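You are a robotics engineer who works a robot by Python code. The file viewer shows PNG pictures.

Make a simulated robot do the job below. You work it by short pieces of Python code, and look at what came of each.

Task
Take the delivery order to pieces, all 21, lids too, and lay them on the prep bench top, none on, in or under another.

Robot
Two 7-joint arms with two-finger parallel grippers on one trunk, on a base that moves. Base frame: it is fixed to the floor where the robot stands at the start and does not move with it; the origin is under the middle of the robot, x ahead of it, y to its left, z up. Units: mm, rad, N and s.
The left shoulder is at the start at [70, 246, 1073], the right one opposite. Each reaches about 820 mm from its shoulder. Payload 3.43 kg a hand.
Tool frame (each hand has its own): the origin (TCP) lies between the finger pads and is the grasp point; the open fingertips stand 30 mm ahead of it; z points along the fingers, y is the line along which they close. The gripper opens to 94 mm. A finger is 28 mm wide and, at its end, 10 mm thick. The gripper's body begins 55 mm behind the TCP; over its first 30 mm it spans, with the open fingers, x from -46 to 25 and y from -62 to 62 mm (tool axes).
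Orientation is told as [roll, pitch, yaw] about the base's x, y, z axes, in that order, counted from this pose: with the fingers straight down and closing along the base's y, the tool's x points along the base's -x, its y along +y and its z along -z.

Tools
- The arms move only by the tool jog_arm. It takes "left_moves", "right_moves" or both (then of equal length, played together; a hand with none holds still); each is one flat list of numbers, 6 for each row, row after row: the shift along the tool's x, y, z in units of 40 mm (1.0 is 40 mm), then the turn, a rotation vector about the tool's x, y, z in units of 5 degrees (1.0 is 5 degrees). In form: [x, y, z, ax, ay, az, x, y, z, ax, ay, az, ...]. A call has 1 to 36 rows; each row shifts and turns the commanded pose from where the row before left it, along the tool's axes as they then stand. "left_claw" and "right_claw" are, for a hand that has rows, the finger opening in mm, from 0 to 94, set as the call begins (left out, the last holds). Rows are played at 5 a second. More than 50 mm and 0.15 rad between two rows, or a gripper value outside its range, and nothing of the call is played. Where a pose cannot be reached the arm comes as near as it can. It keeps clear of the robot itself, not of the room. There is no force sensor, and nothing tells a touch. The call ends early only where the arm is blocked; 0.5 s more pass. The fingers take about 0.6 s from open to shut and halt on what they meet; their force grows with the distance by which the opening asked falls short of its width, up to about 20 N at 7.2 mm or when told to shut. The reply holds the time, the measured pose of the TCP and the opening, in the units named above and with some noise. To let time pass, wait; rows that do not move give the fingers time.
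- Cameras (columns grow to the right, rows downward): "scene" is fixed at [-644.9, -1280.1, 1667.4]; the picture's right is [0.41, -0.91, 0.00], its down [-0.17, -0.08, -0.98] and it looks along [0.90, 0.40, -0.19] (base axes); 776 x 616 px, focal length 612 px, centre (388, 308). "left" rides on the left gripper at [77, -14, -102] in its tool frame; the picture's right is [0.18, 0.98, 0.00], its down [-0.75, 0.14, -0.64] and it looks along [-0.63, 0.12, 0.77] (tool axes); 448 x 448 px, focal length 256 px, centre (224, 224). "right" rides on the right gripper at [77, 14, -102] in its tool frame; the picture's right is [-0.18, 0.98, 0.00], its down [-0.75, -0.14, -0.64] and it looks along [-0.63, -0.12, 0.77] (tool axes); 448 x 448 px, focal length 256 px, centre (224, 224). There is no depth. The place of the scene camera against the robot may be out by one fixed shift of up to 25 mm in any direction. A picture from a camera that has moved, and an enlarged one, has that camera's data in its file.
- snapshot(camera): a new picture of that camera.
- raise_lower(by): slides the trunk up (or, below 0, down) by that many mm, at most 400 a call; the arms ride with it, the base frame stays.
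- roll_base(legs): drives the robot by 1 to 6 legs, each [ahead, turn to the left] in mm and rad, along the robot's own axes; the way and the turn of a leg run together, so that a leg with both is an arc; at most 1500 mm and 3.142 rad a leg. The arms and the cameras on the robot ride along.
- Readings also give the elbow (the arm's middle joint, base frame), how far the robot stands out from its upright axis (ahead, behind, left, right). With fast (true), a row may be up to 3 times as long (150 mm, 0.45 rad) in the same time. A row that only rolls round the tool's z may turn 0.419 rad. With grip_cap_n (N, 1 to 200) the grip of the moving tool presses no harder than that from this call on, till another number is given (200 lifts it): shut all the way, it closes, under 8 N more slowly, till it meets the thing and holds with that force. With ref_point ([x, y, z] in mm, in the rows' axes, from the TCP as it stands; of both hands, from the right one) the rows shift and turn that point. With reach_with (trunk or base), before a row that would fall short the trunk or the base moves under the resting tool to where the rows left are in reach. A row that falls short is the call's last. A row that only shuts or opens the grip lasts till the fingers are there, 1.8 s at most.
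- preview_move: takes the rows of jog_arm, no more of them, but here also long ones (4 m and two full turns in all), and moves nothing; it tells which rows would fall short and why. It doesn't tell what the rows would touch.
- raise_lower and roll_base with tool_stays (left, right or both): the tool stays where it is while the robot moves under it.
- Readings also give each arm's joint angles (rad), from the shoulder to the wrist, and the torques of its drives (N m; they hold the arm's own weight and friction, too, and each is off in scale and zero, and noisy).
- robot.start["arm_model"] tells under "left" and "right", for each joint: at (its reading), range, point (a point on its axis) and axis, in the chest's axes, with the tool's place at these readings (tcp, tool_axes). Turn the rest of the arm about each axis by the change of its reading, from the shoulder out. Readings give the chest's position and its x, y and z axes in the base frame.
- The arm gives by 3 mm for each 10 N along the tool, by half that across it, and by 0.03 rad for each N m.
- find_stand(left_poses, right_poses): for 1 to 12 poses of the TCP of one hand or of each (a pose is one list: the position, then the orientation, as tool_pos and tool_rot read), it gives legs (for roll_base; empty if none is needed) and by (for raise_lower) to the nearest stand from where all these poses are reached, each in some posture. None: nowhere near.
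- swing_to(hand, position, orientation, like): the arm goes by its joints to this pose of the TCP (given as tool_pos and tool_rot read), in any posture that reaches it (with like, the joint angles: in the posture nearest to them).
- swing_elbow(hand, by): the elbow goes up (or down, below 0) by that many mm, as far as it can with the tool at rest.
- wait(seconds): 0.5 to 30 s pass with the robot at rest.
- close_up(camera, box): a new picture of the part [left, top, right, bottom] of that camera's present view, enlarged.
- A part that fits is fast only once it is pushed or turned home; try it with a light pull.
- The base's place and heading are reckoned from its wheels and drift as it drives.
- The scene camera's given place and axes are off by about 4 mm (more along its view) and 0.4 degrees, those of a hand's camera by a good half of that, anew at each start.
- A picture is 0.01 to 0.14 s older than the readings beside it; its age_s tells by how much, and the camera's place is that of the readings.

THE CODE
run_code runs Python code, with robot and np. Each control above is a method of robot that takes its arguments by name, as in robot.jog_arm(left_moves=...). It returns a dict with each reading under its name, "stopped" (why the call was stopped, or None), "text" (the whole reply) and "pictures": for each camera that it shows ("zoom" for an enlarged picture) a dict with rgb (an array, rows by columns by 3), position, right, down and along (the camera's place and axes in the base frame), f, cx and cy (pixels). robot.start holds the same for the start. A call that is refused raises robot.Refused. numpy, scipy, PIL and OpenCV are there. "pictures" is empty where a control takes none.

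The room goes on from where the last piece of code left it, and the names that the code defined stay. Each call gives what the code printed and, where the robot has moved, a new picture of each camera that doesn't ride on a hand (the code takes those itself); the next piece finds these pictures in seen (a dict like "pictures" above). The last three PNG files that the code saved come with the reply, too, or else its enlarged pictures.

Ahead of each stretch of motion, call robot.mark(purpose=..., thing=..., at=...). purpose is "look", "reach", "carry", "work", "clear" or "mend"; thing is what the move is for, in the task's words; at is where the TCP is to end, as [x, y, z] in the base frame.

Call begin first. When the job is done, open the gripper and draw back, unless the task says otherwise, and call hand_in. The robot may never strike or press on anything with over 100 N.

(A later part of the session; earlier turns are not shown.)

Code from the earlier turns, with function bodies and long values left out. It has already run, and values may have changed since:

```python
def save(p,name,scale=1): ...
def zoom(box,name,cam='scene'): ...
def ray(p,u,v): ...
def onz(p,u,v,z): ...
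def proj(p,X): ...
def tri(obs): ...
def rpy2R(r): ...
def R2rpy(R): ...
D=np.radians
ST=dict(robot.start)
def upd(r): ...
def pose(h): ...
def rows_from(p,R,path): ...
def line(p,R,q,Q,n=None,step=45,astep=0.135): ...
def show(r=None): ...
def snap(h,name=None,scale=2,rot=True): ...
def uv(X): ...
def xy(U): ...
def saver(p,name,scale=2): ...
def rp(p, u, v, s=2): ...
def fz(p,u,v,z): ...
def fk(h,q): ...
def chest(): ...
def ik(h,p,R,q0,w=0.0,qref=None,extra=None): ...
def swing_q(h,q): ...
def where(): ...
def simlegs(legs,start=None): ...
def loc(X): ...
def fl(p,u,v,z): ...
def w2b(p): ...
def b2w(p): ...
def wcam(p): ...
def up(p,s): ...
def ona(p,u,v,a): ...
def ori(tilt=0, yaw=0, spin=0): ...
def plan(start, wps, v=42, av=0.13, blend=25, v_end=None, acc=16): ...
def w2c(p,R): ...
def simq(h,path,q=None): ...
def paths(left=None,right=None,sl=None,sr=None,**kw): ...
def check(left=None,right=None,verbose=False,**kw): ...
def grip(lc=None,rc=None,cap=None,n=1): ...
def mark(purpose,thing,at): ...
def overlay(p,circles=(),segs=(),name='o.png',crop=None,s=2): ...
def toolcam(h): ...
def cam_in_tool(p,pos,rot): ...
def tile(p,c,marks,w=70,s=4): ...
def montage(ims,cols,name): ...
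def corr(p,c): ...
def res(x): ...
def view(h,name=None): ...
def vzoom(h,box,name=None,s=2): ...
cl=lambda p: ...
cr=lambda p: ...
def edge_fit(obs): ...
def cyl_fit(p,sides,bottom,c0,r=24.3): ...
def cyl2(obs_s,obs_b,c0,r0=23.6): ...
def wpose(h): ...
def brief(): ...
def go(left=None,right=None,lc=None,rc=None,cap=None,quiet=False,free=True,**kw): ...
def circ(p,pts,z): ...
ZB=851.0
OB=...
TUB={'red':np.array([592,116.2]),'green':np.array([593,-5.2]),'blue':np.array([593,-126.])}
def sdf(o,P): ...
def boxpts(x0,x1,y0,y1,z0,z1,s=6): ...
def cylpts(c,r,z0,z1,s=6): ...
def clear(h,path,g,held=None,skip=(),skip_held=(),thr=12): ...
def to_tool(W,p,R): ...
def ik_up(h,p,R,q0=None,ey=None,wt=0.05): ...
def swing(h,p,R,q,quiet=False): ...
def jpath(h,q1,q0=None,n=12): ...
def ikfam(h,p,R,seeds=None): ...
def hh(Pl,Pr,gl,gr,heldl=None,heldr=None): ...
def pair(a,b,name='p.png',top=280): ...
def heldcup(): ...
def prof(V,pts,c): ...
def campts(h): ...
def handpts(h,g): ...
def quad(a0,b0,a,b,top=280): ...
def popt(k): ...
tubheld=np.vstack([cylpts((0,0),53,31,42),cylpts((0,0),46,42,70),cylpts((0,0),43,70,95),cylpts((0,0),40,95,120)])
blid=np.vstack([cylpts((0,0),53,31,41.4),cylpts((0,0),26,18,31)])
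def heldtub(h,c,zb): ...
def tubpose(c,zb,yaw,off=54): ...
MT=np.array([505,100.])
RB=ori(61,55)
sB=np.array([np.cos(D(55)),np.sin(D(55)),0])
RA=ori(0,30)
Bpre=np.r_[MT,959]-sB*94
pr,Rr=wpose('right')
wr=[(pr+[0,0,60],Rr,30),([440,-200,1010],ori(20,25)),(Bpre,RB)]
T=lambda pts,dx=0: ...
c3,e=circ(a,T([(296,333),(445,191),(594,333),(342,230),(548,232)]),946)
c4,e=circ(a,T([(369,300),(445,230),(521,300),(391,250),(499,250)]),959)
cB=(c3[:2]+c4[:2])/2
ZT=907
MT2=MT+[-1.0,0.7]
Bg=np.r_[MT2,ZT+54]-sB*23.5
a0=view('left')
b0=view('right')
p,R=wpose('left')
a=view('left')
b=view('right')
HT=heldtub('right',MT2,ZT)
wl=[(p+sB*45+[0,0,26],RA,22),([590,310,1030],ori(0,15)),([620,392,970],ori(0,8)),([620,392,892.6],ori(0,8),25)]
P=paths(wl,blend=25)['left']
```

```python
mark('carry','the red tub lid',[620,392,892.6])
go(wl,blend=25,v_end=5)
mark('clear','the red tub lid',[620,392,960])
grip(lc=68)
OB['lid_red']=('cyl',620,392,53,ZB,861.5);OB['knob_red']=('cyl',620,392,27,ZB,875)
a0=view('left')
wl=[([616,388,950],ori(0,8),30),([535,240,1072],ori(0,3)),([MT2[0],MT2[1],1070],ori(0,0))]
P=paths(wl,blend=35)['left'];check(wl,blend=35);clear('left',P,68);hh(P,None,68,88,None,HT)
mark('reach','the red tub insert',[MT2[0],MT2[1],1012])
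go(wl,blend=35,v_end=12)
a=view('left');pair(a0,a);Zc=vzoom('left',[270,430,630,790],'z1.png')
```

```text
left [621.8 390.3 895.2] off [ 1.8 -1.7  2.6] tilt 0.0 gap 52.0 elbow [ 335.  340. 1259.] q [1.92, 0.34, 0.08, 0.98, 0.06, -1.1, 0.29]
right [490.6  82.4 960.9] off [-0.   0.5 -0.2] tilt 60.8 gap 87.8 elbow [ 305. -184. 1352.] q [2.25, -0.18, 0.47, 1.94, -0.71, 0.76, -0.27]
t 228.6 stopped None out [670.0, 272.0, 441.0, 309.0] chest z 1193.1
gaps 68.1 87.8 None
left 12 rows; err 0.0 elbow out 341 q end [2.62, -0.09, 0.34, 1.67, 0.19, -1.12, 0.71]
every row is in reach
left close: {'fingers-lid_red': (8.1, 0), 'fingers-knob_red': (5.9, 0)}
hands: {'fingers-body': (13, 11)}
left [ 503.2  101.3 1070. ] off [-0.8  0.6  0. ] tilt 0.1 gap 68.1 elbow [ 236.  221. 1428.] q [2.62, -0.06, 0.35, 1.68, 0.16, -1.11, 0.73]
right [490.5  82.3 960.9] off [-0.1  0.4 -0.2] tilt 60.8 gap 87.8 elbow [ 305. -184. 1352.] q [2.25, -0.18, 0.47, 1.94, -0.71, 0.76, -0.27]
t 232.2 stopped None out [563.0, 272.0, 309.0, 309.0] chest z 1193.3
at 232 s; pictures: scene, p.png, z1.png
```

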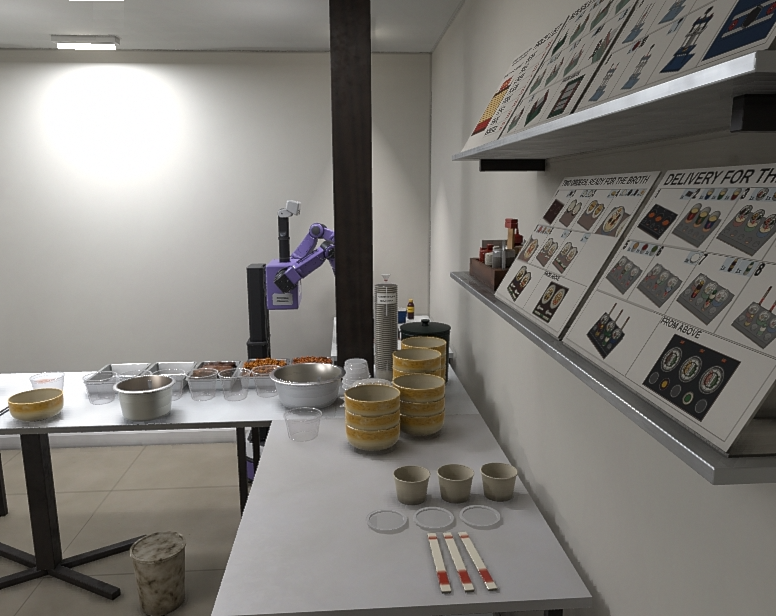

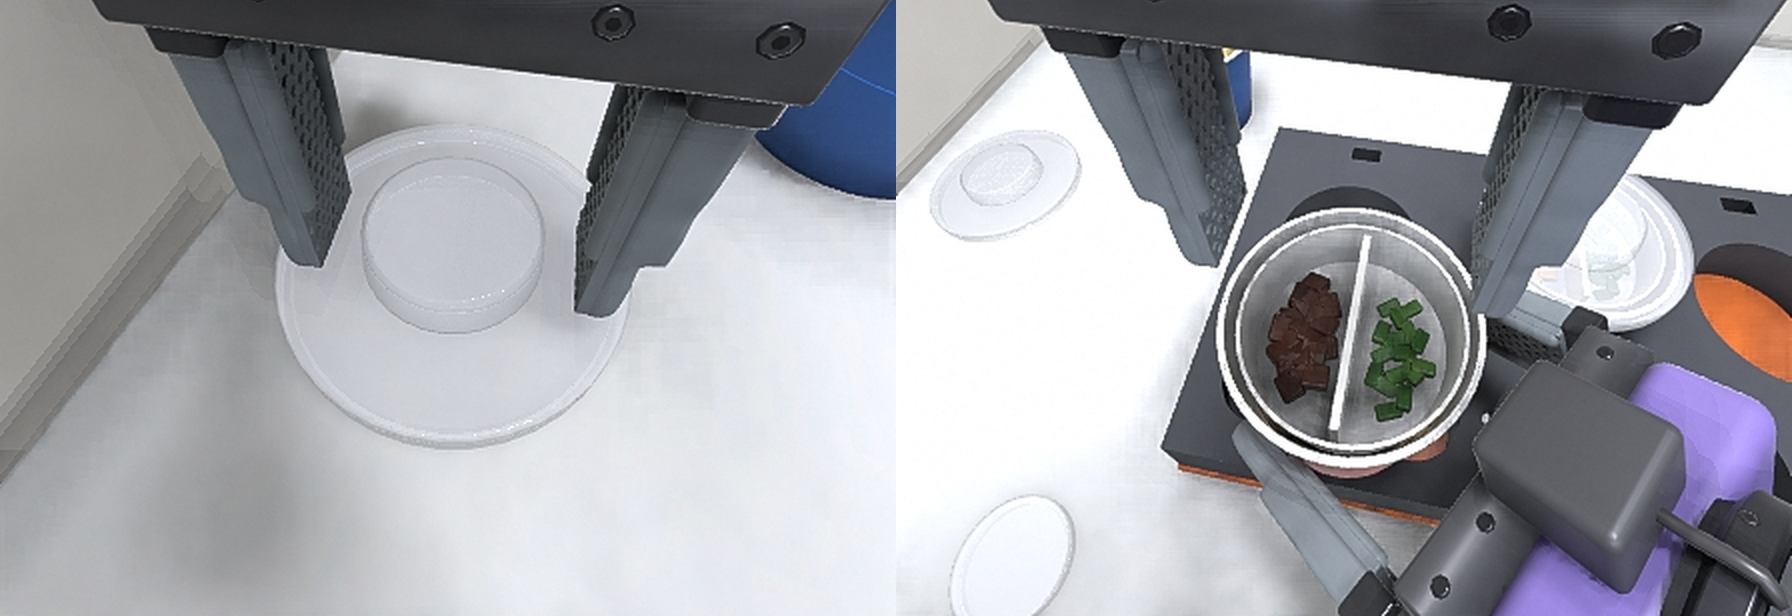

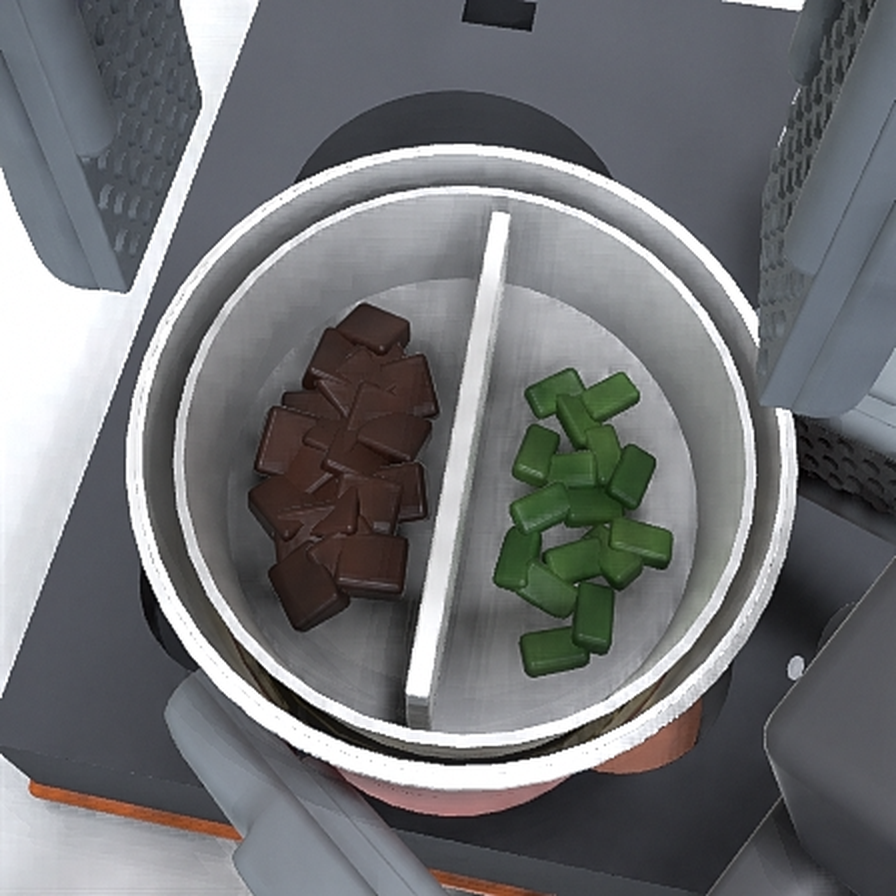

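```python
print('tub rim',circ(Zc,[(125,460),(460,143),(797,470),(460,790),(225,235),(700,245),(225,695),(700,695)],993),'insert',circ(Zc,[(173,460),(465,185),(757,465),(465,748),(258,265),(672,268),(260,665),(672,665)],991))
d1,d2=onz(Zc,501,213,990),onz(Zc,419,697,990);print(d1,d2)
cI=((d1+d2)/2)[:2];yw=np.degrees(np.arctan2(*(d1-d2)[[1,0]]));RI=ori(0,yw);print(cI,yw)
go([([*cI,1012],RI,12)],lc=16,v_end=5,quiet=True)
grip(lc=0)
assert 1.5<ST['left_finger_gap']<5
mark('carry','the red tub insert',[495,392,906])
go([([*cI,1062],RI,14)],v_end=10,free=False)
a=view('left');b=view('right');pair(a,b)
ins=np.vstack([cylpts((0,0),43,21,32),cylpts((0,0),40,32,55.5)])
p,R=wpose('left')
wl=[(p+sB*55+[0,0,4],RI,30),([505,330,1030],ori(0,0)),([495,390,965],ori(0,0)),([495,390,906.3],ori(0,0),22)]
wr=[(*tubpose([468,50],909,52),25),tubpose([462,-70],965,35),tubpose([540,-290],985,5),tubpose([700,-398],945,-3),(*tubpose([720,-400],900,-3),30),(*tubpose([720,-400],850.5,-3),20)]
P=paths(wl,wr,blend=25,acc=10);check(wl,wr,blend=25,acc=10)
clear('right',P['right'],94,HT,thr=20);clear('left',P['left'],16,ins,thr=25);hh(P['left'],P['right'],3,88,ins,HT)
```

```text
tub rim (array([503.4, 101. ,  47.4]), 0.2) insert (array([502.7, 100.2,  41.6]), 0.2)
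[539.8 100.7 990. ] [466.5  99.7 990. ]
[503.2 100.2] 0.7791947820396878
gaps 2.3 87.8 None
left [ 501.6   99.3 1059.9] off [-1.6 -1.  -2.1] tilt 0.1 gap 2.3 elbow [ 244.  213. 1429.] q [2.61, -0.08, 0.35, 1.69, 0.16, -1.09, 0.74]
right [490.4  82.4 961. ] off [-0.2  0.5 -0.1] tilt 60.8 gap 87.8 elbow [ 305. -184. 1352.] q [2.25, -0.18, 0.47, 1.94, -0.71, 0.76, -0.27]
t 236.0 stopped None out [563.0, 272.0, 309.0, 309.0] chest z 1193.3
left 21 rows; err 0.0 elbow out 373 q end [2.34, 0.45, -0.07, 1.69, -0.25, -0.72, 0.17]
right 21 rows; err 0.0 elbow out 350 q end [1.94, 0.35, -0.03, 1.36, -0.58, 0.59, -0.0]
every row is in reach
right close: {'fingers-lid_green': (19.0, 0), 'camera-bench': (10.6, 20), 'camera-lid_blue': (9.9, 20), 'held-carrier': (9.2, 0), 'held-bench': (-0.6, 20)}
left close: {'held-bench': (-0.2, 20)}
hands: {'held-held': (13, 0)}
at 236 s; pictures: scene, p.png
```

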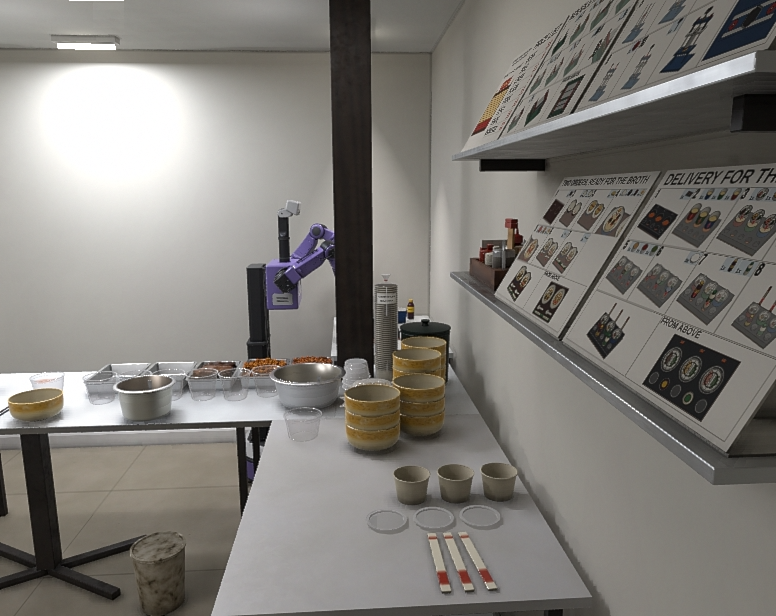

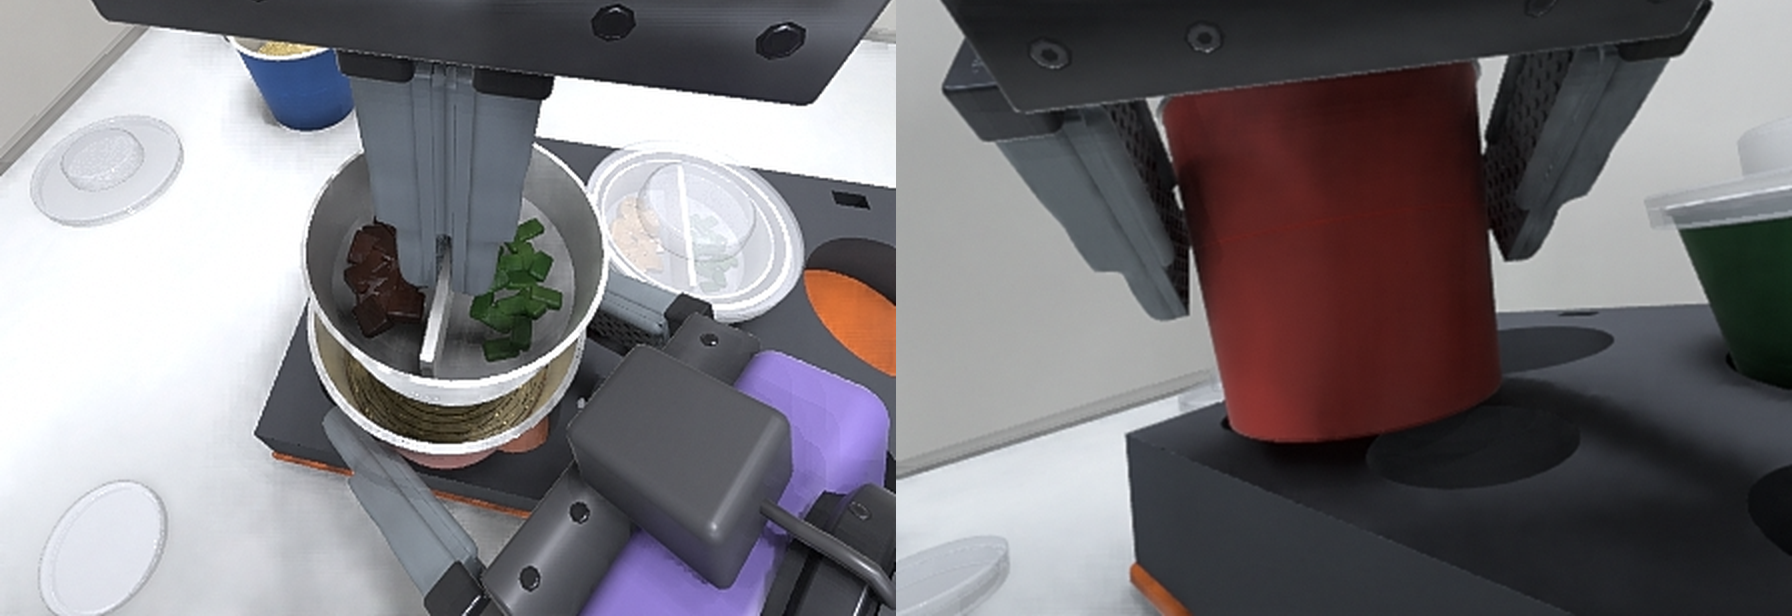

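```python
wl[-1]=([495,390,906.5],ori(0,0),22)
mark('carry','the red tub and its insert',wr[-1][0])
go(wl,wr,blend=25,acc=10,v_end=4,free=False)
a0=view('left');b0=view('right')
mark('clear','the red tub and its insert',[630,-400,915])
grip(lc=14,rc=94)
a=view('left');b=view('right');quad(a0,b0,a,b);brief()
OB['tub_red']=('cyl',720,-400,48,ZB,938);OB['ins_red']=('cyl',495,390,43,ZB,886)
```

```text
left [495.6 390.  910.2] off [0.6 0.  3.7] tilt 0.7 gap 2.3 elbow [ 280.  371. 1355.] q [2.35, 0.44, -0.08, 1.7, -0.25, -0.71, 0.17]
right [ 697.3 -397.4  904.3] off [ 0.8  1.4 -0.2] tilt 61.2 gap 87.8 elbow [ 331. -350. 1264.] q [1.94, 0.36, -0.02, 1.36, -0.58, 0.59, -0.02]
t 240.9 stopped None out [734.0, 272.0, 443.0, 457.0] chest z 1193.4
gaps 14.6 94.0 None
left [493.4 390.4 906.9] off [-1.6  0.4  0.4] tilt 0.4 gap 14.6 elbow [ 276.  374. 1351.] q [2.34, 0.44, -0.08, 1.7, -0.25, -0.72, 0.17]
right [ 698.1 -397.5  902.2] off [ 1.6  1.3 -2.3] tilt 61.2 gap 94.0 elbow [ 331. -349. 1260.] q [1.93, 0.36, -0.02, 1.36, -0.58, 0.6, -0.02]
t 241.7 stopped None out [734.0, 272.0, 442.0, 460.0] chest z 1193.2
at 242 s; pictures: scene, p.png
```

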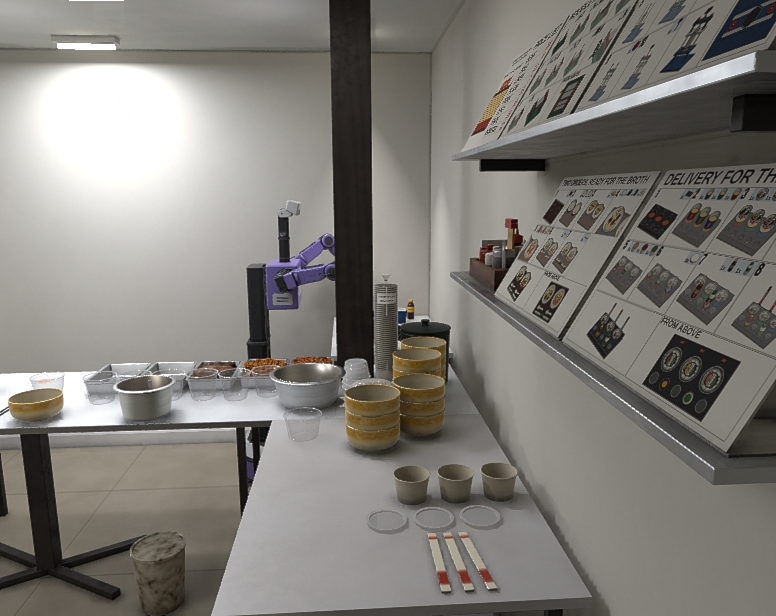

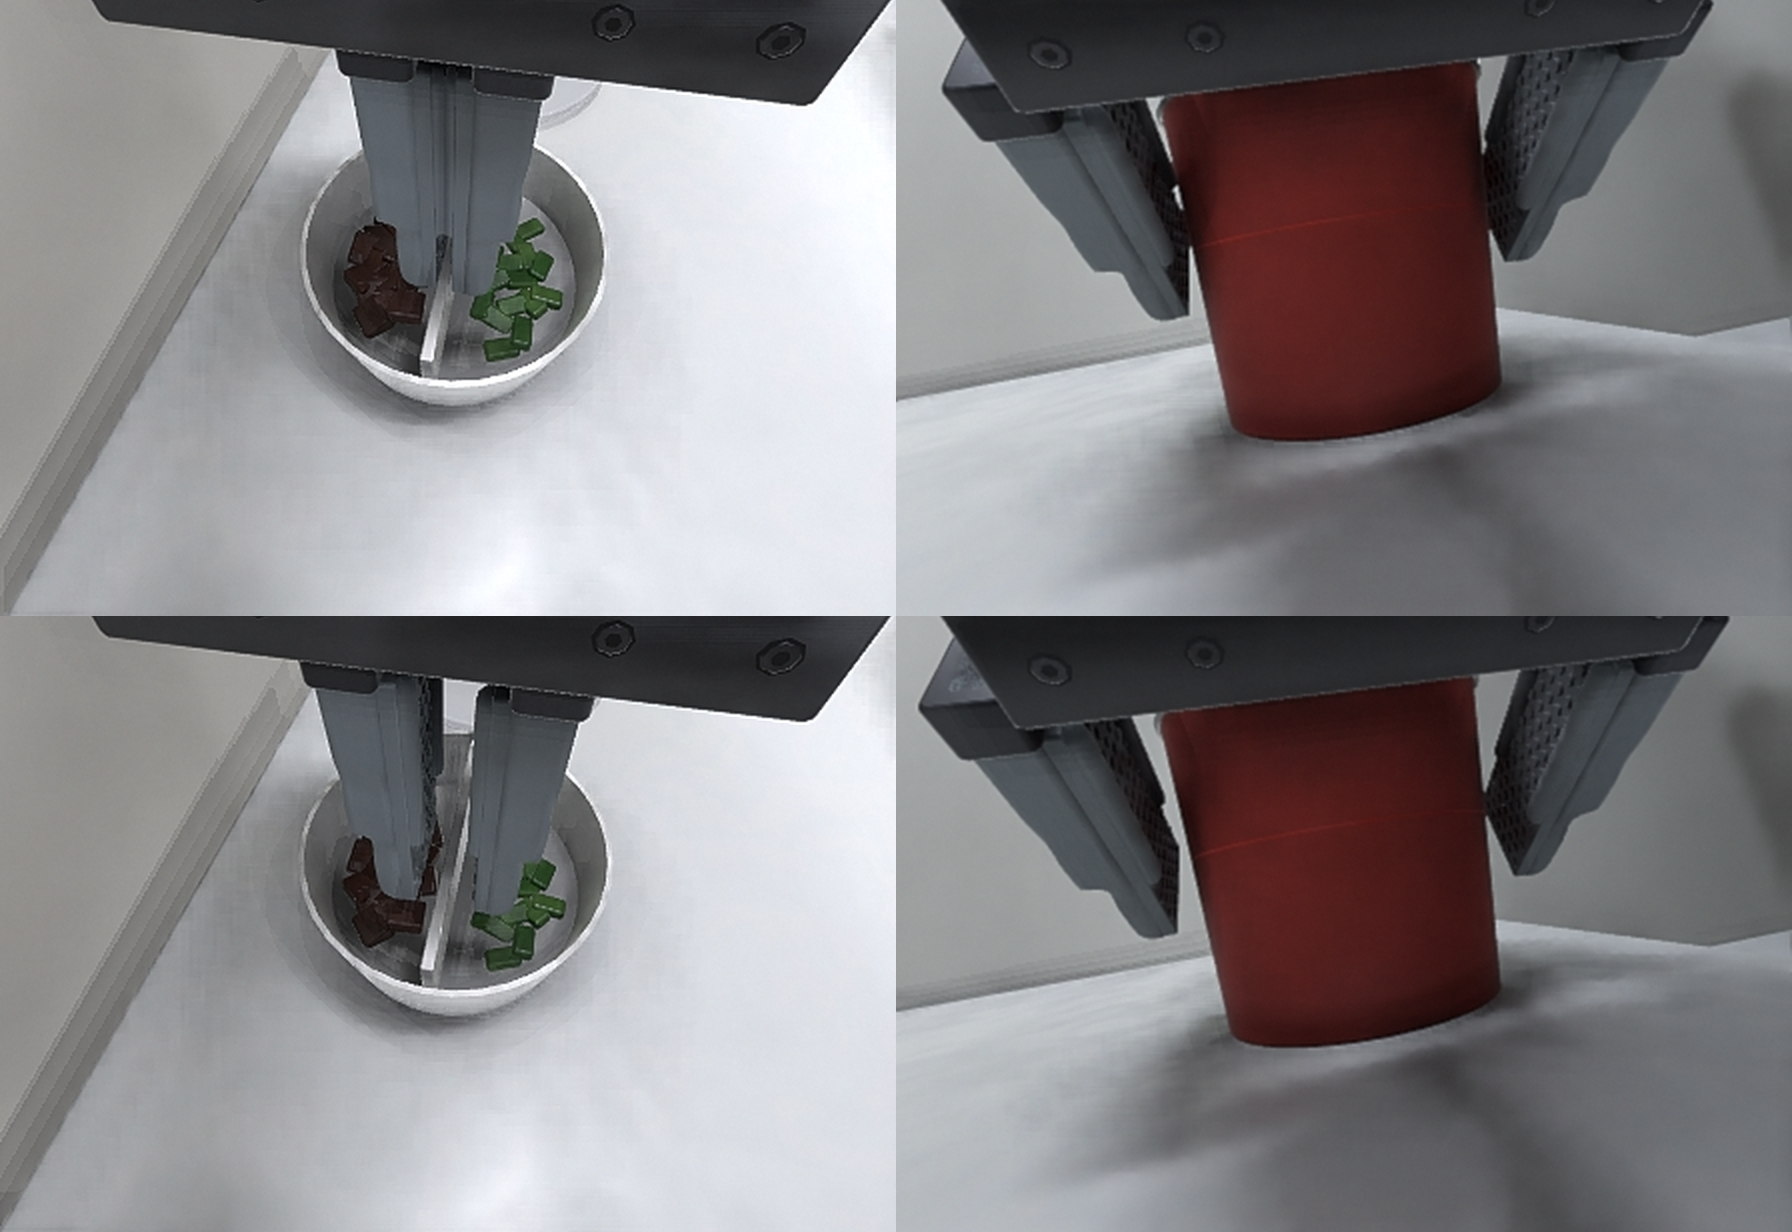

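```python
MT=TUB['green'].copy();RB=ori(61,45);sB=np.array([np.cos(D(45)),np.sin(D(45)),0]);RA=ori(0,20)
Bpre=np.r_[MT,961]-sB*94
pl,Rl=wpose('left');pr,Rr=wpose('right')
wl=[(pl+[0,0,60],Rl,30),([545,180,1025],ori(0,8)),([*MT,1022],RA)]
wr=[(pr-Rr[:,2]*85+[0,0,8],Rr,28),([540,-300,1000],ori(61,15)),([505,-120,975],ori(61,40)),(Bpre,RB)]
P=paths(wl,wr,blend=30);check(wl,wr,blend=30)
clear('left',P['left'],14);clear('right',P['right'],94,thr=18);hh(P['left'],P['right'],14,94)
Bg=np.r_[MT,961]-sB*23.5
hh([(np.r_[MT,979.],RA)],[(Bpre,RB)],72,94);hh([(np.r_[MT,1028.],RA)],[(Bg,RB)],52,94);hh([(np.r_[MT,1012.],ori(0,0))],[(Bg,RB)],16,88)
```

```text
left 14 rows; err 0.0 elbow out 372 q end [2.15, -0.35, 0.29, 0.95, 0.32, -1.37, 1.22]
right 14 rows; err 0.0 elbow out 359 q end [2.28, 0.15, 0.24, 2.06, -0.95, 0.81, -0.27]
every row is in reach
left close: {'fingers-ins_red': (-3.4, 0)}
right close: {'fingers-tub_red': (-1.0, 0), 'camera-bench': (14.0, 0), 'camera-lid_blue': (6.9, 0)}
hands: {}
hands: {'fingers-fingers': (27, 0)}
hands: {'fingers-fingers': (24, 0), 'fingers-body': (22, 0)}
hands: {'fingers-fingers': (25, 0), 'fingers-body': (22, 0), 'body-body': (30, 0)}
at 242 s; pictures: scene
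```

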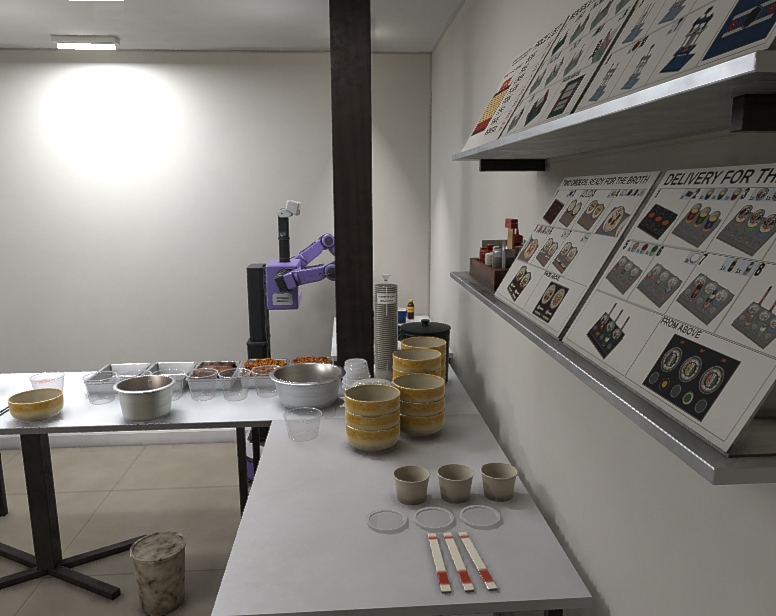

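```python
mark('reach','the green tub lid',[*MT,979])
go(wl,wr,blend=30,v_end=12)
a=view('left');b=view('right');pair(a,b)
```

```text
left [ 592.2   -5.4 1020.6] off [-0.8 -0.2 -1.4] tilt 0.3 gap 14.6 elbow [ 318.  154. 1317.] q [2.13, -0.28, 0.43, 0.97, 0.14, -1.38, 1.3]
right [525.2 -72.  961.8] off [-1.3 -0.4  0.8] tilt 61.1 gap 94.0 elbow [ 305. -287. 1358.] q [2.28, 0.17, 0.25, 2.07, -0.95, 0.81, -0.29]
t 245.0 stopped None out [652.0, 272.0, 314.0, 348.0] chest z 1192.4
at 245 s; pictures: scene, p.png
```

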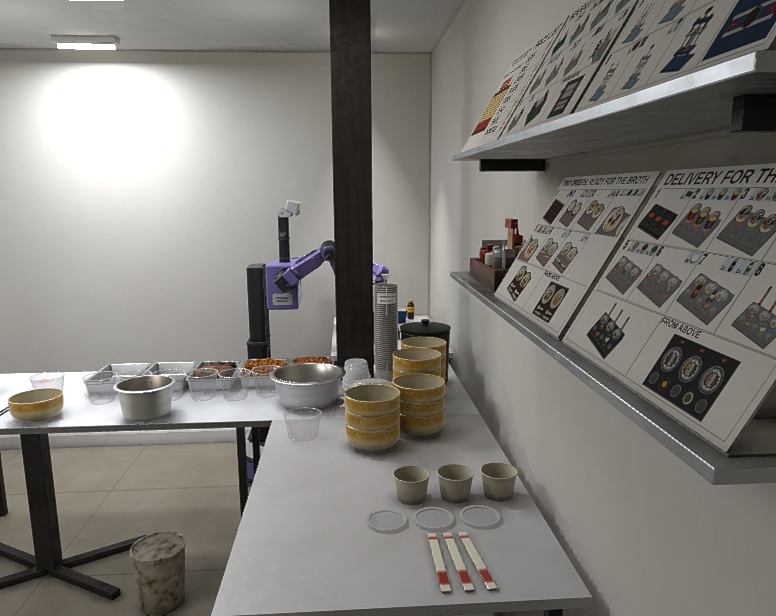

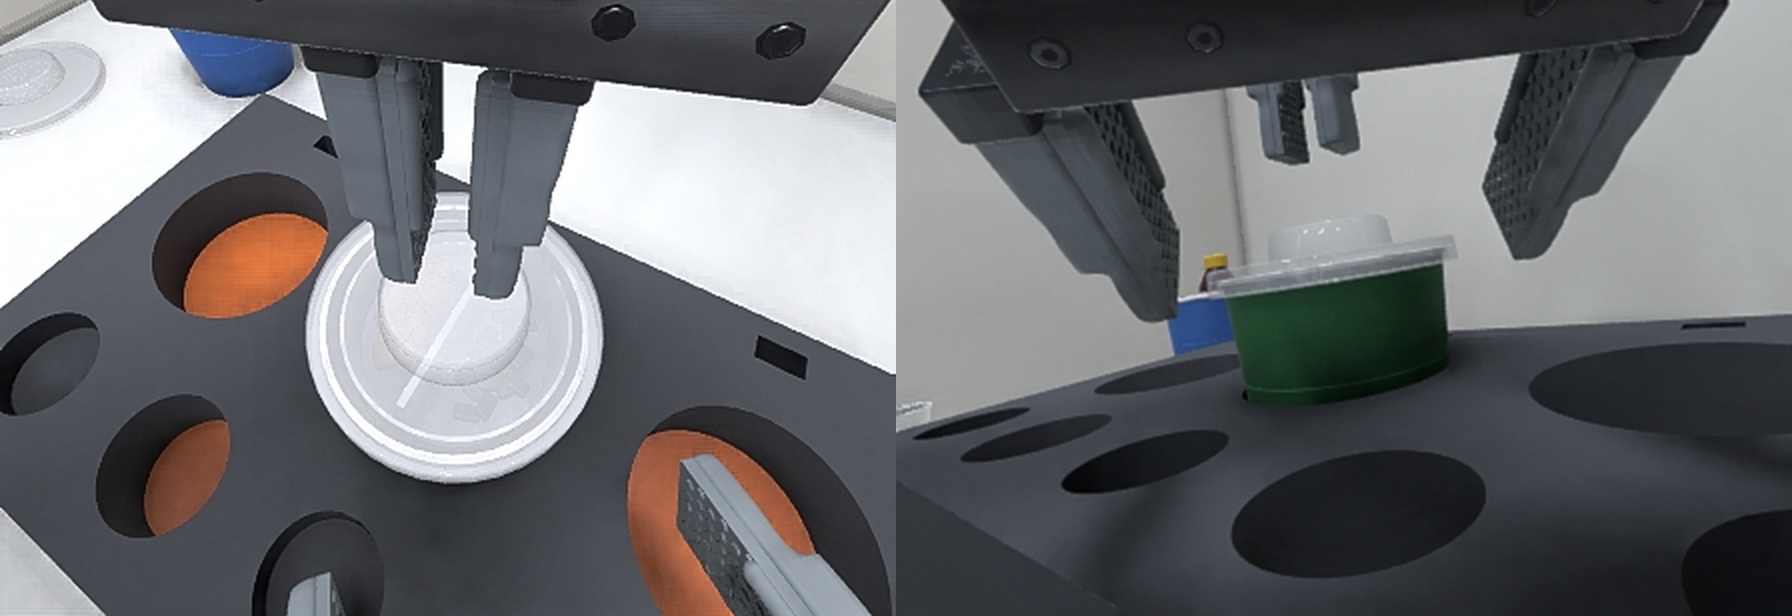

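```python
c3,e=circ(a,T([(305,335),(455,191),(604,337),(345,235),(562,238)]),946);print(c3,e)
cB=(c3[:2]+TUB['green'])/2
go([([*cB,978.7],RA,9)],lc=72,v_end=5,quiet=True)
grip(lc=0)
assert 49<ST['left_finger_gap']<54
popt('green');MT=cB.copy()
mark('carry','the green tub',[*MT,1027.7])
go([([*cB,1000],RA,7),([*cB,1027.7],RA,12)],blend=5,v_end=5,acc=5)
a=view('left');b=view('right');pair(a,b)
ZT=907
overlay(b,[(*MT,ZT,38),(*MT,ZT+79.3,46.5,(255,255,0)),(*MT,ZT+79.3,52.7,(255,0,0))],name='z1.png',crop=(220,330,650,760))
```

```text
[593.1  -4.8  52.7] 0.5
gaps 52.0 94.0 None
left [ 593.2   -6.4 1027.3] off [ 0.1 -1.4 -0.4] tilt 0.2 gap 52.0 elbow [ 319.  164. 1314.] q [2.12, -0.24, 0.49, 0.96, 0.08, -1.41, 1.34]
right [526.6 -71.6 961.7] off [0.4 0.2 0.5] tilt 61.1 gap 94.0 elbow [ 303. -287. 1360.] q [2.28, 0.17, 0.25, 2.07, -0.95, 0.81, -0.29]
t 249.4 stopped None out [653.0, 272.0, 312.0, 348.0] chest z 1192.6
at 249 s; pictures: scene, p.png, z1.png
```

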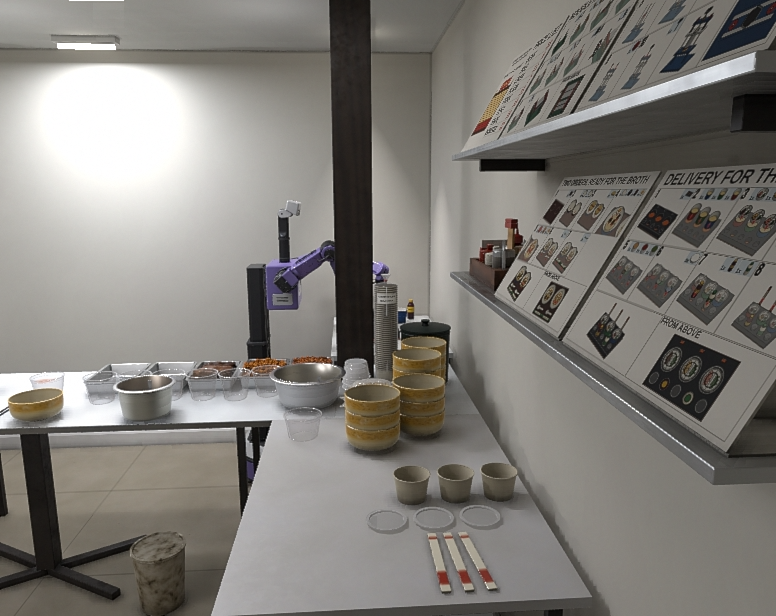

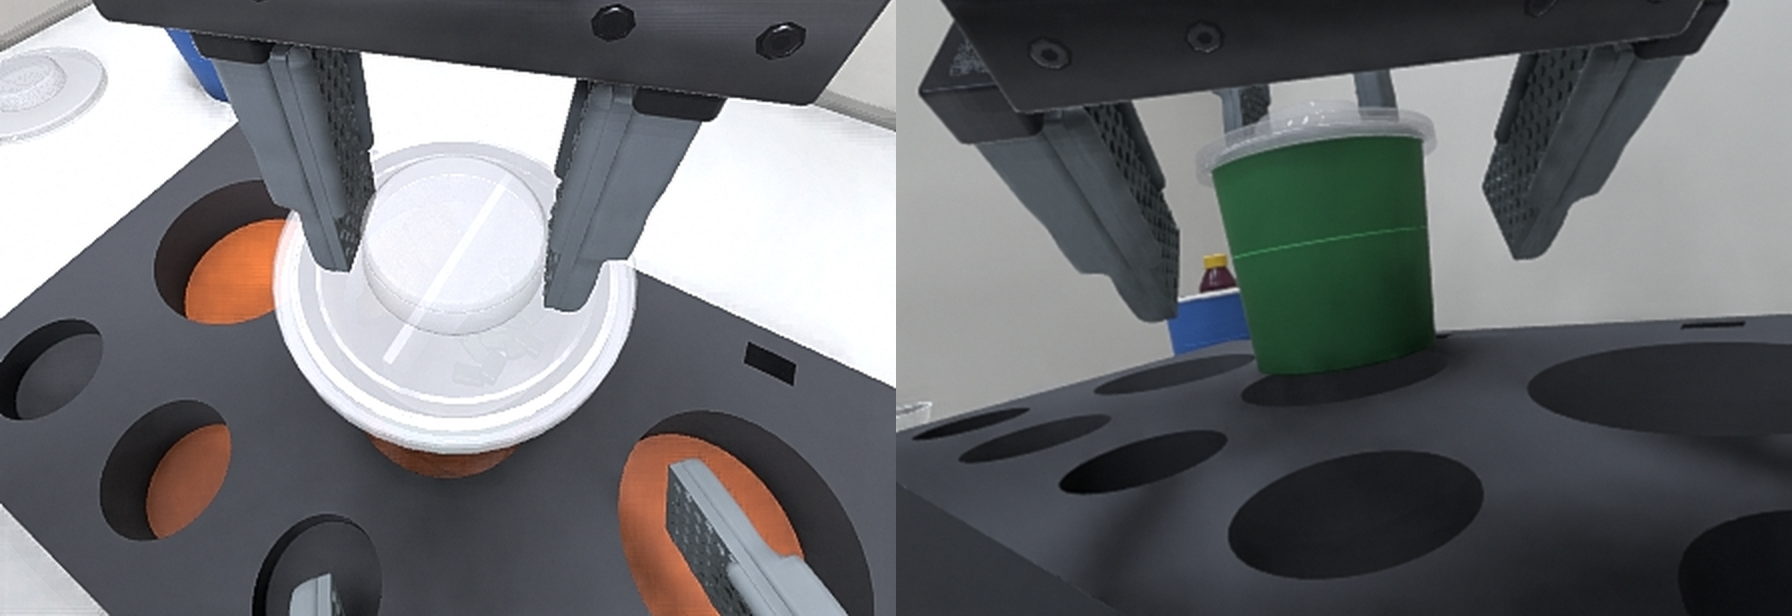

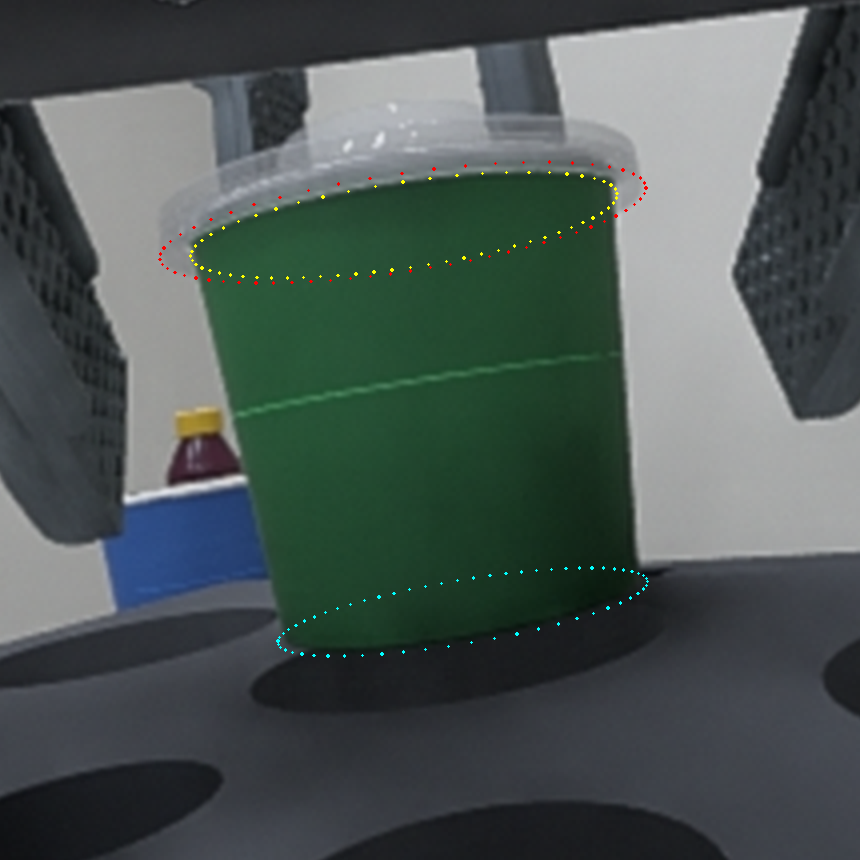

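```python
MT2=MT+[-0.3,0.3]
Bg=np.r_[MT2,ZT+54]-sB*23.5
P=paths(None,[(Bg,RB,20)])['right'];clear('right',P,94)
mark('reach','the green tub (to hold it)',Bg)
go(None,[(Bg,RB,20)],quiet=True)
grip(rc=0)
assert 84<ST['right_finger_gap']<91
a0=view('left');b0=view('right')
mark('work','the green tub lid (pull it off)',[*MT,1042])
p,R=wpose('left')
go([(p+[0,0,14],R,3.5)],v_end=3.5,free=False)
a=view('left');b=view('right');quad(a0,b0,a,b)
HT=heldtub('right',MT2,ZT)
sA=np.array([np.cos(D(70)),np.sin(D(70)),0])
wl=[(p+sA*50+[0,0,26],RA,22),([612,225,1030],ori(0,10)),([612,263,970],ori(0,5)),([612,263,893.8],ori(0,5),25)]
P=paths(wl,blend=25)['left'];check(wl,blend=25);clear('left',P,68,blid,thr=25);hh(P,None,52,88,blid,HT)
```

```text
right close: {}
gaps 52.0 87.7 None
left [ 594.1   -4.8 1042.1] off [1.  0.6 0.5] tilt 0.1 gap 52.0 elbow [ 317.  166. 1323.] q [2.14, -0.24, 0.5, 0.95, 0.1, -1.44, 1.35]
right [574.7 -21.7 960.6] off [-1.1 -0.2 -0.1] tilt 60.9 gap 87.6 elbow [ 322. -255. 1336.] q [2.19, 0.06, 0.34, 1.84, -0.86, 0.67, -0.18]
t 253.3 stopped None out [654.0, 272.0, 312.0, 313.0] chest z 1192.6
left 13 rows; err 0.0 elbow out 322 q end [1.96, 0.28, 0.35, 1.18, -0.28, -1.04, 0.62]
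every row is in reach
left close: {'fingers-bench': (12.8, 12), 'held-carrier': (23.8, 10), 'held-bench': (1.4, 12), 'held-tub_blue': (22.1, 10), 'held-lid_red': (23.2, 12)}
hands: {'held-fingers': (22, 0), 'held-body': (17, 0), 'fingers-held': (22, 0), 'held-held': (10, 0)}
at 253 s; pictures: scene, p.png
```

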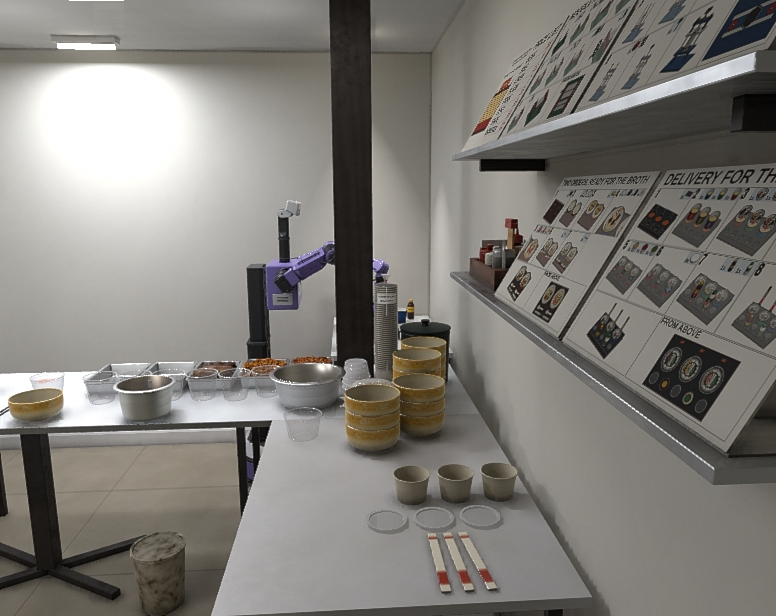

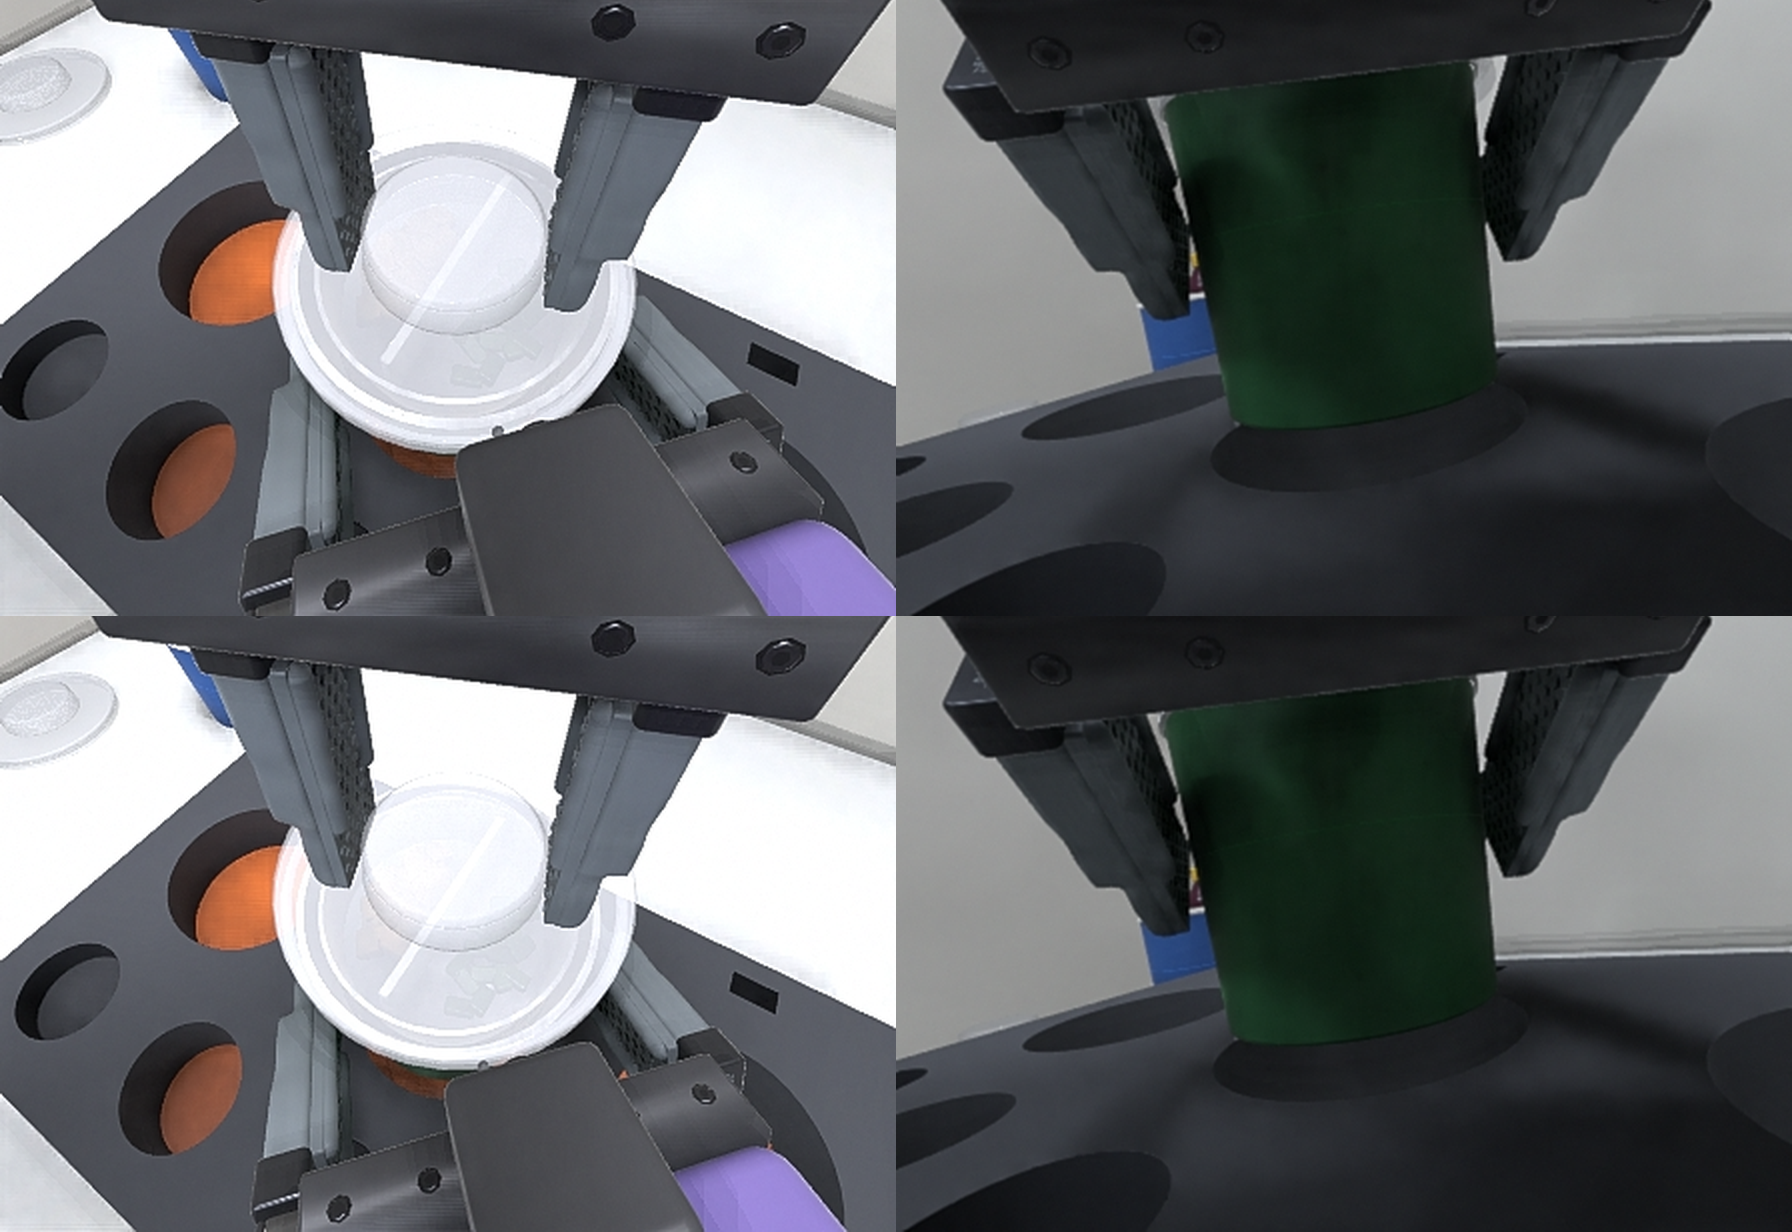

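```python
mark('carry','the green tub lid',[612,263,893.8])
go(wl,blend=25,v_end=5)
mark('clear','the green tub lid',[612,263,960])
grip(lc=68)
OB['lid_green']=('cyl',612,263,53,ZB,861.5);OB['knob_green']=('cyl',612,263,27,ZB,875)
a0=view('left')
wl=[([610,260,955],ori(0,5),30),([600,120,1072],ori(0,2)),([MT2[0],MT2[1],1070],ori(0,0))]
P=paths(wl,blend=35)['left'];check(wl,blend=35);clear('left',P,68);hh(P,None,68,88,None,HT)
```

```text
left [611.8 263.9 894.2] off [-0.2  0.9  0.4] tilt 0.3 gap 52.0 elbow [ 339.  320. 1274.] q [1.98, 0.29, 0.36, 1.19, -0.29, -1.04, 0.63]
right [574.8 -21.8 960.6] off [-1.1 -0.3 -0.1] tilt 60.9 gap 87.6 elbow [ 320. -253. 1337.] q [2.2, 0.06, 0.34, 1.84, -0.86, 0.66, -0.18]
t 256.6 stopped None out [668.0, 272.0, 388.0, 313.0] chest z 1189.2
gaps 68.0 87.6 None
left 11 rows; err 0.0 elbow out 321 q end [2.16, -0.19, 0.6, 0.93, 0.05, -1.54, 1.07]
every row is in reach
left close: {'fingers-lid_green': (8.6, 0), 'fingers-knob_green': (6.8, 0)}
hands: {'fingers-body': (16, 10)}
at 257 s; pictures: scene
```

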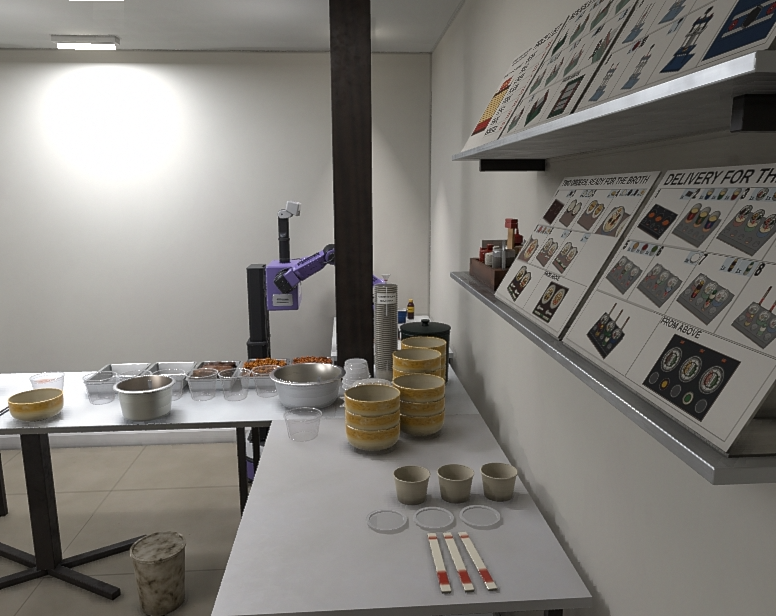

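```python
mark('reach','the green tub insert',[MT2[0],MT2[1],1012])
go(wl,blend=35,v_end=12)
a=view('left');pair(a0,a);Zc=vzoom('left',[270,430,630,790],'z1.png')
```

```text
left [ 592.1   -5.9 1070.4] off [-0.6 -1.1  0.4] tilt 0.5 gap 68.0 elbow [ 318.  172. 1326.] q [2.16, -0.21, 0.57, 0.92, 0.08, -1.55, 1.06]
right [574.8 -21.5 960.8] off [-1.1  0.   0.1] tilt 60.9 gap 87.6 elbow [ 319. -254. 1336.] q [2.2, 0.06, 0.34, 1.85, -0.86, 0.66, -0.18]
t 259.9 stopped None out [653.0, 272.0, 311.0, 314.0] chest z 1188.7
at 260 s; pictures: scene, p.png, z1.png
```

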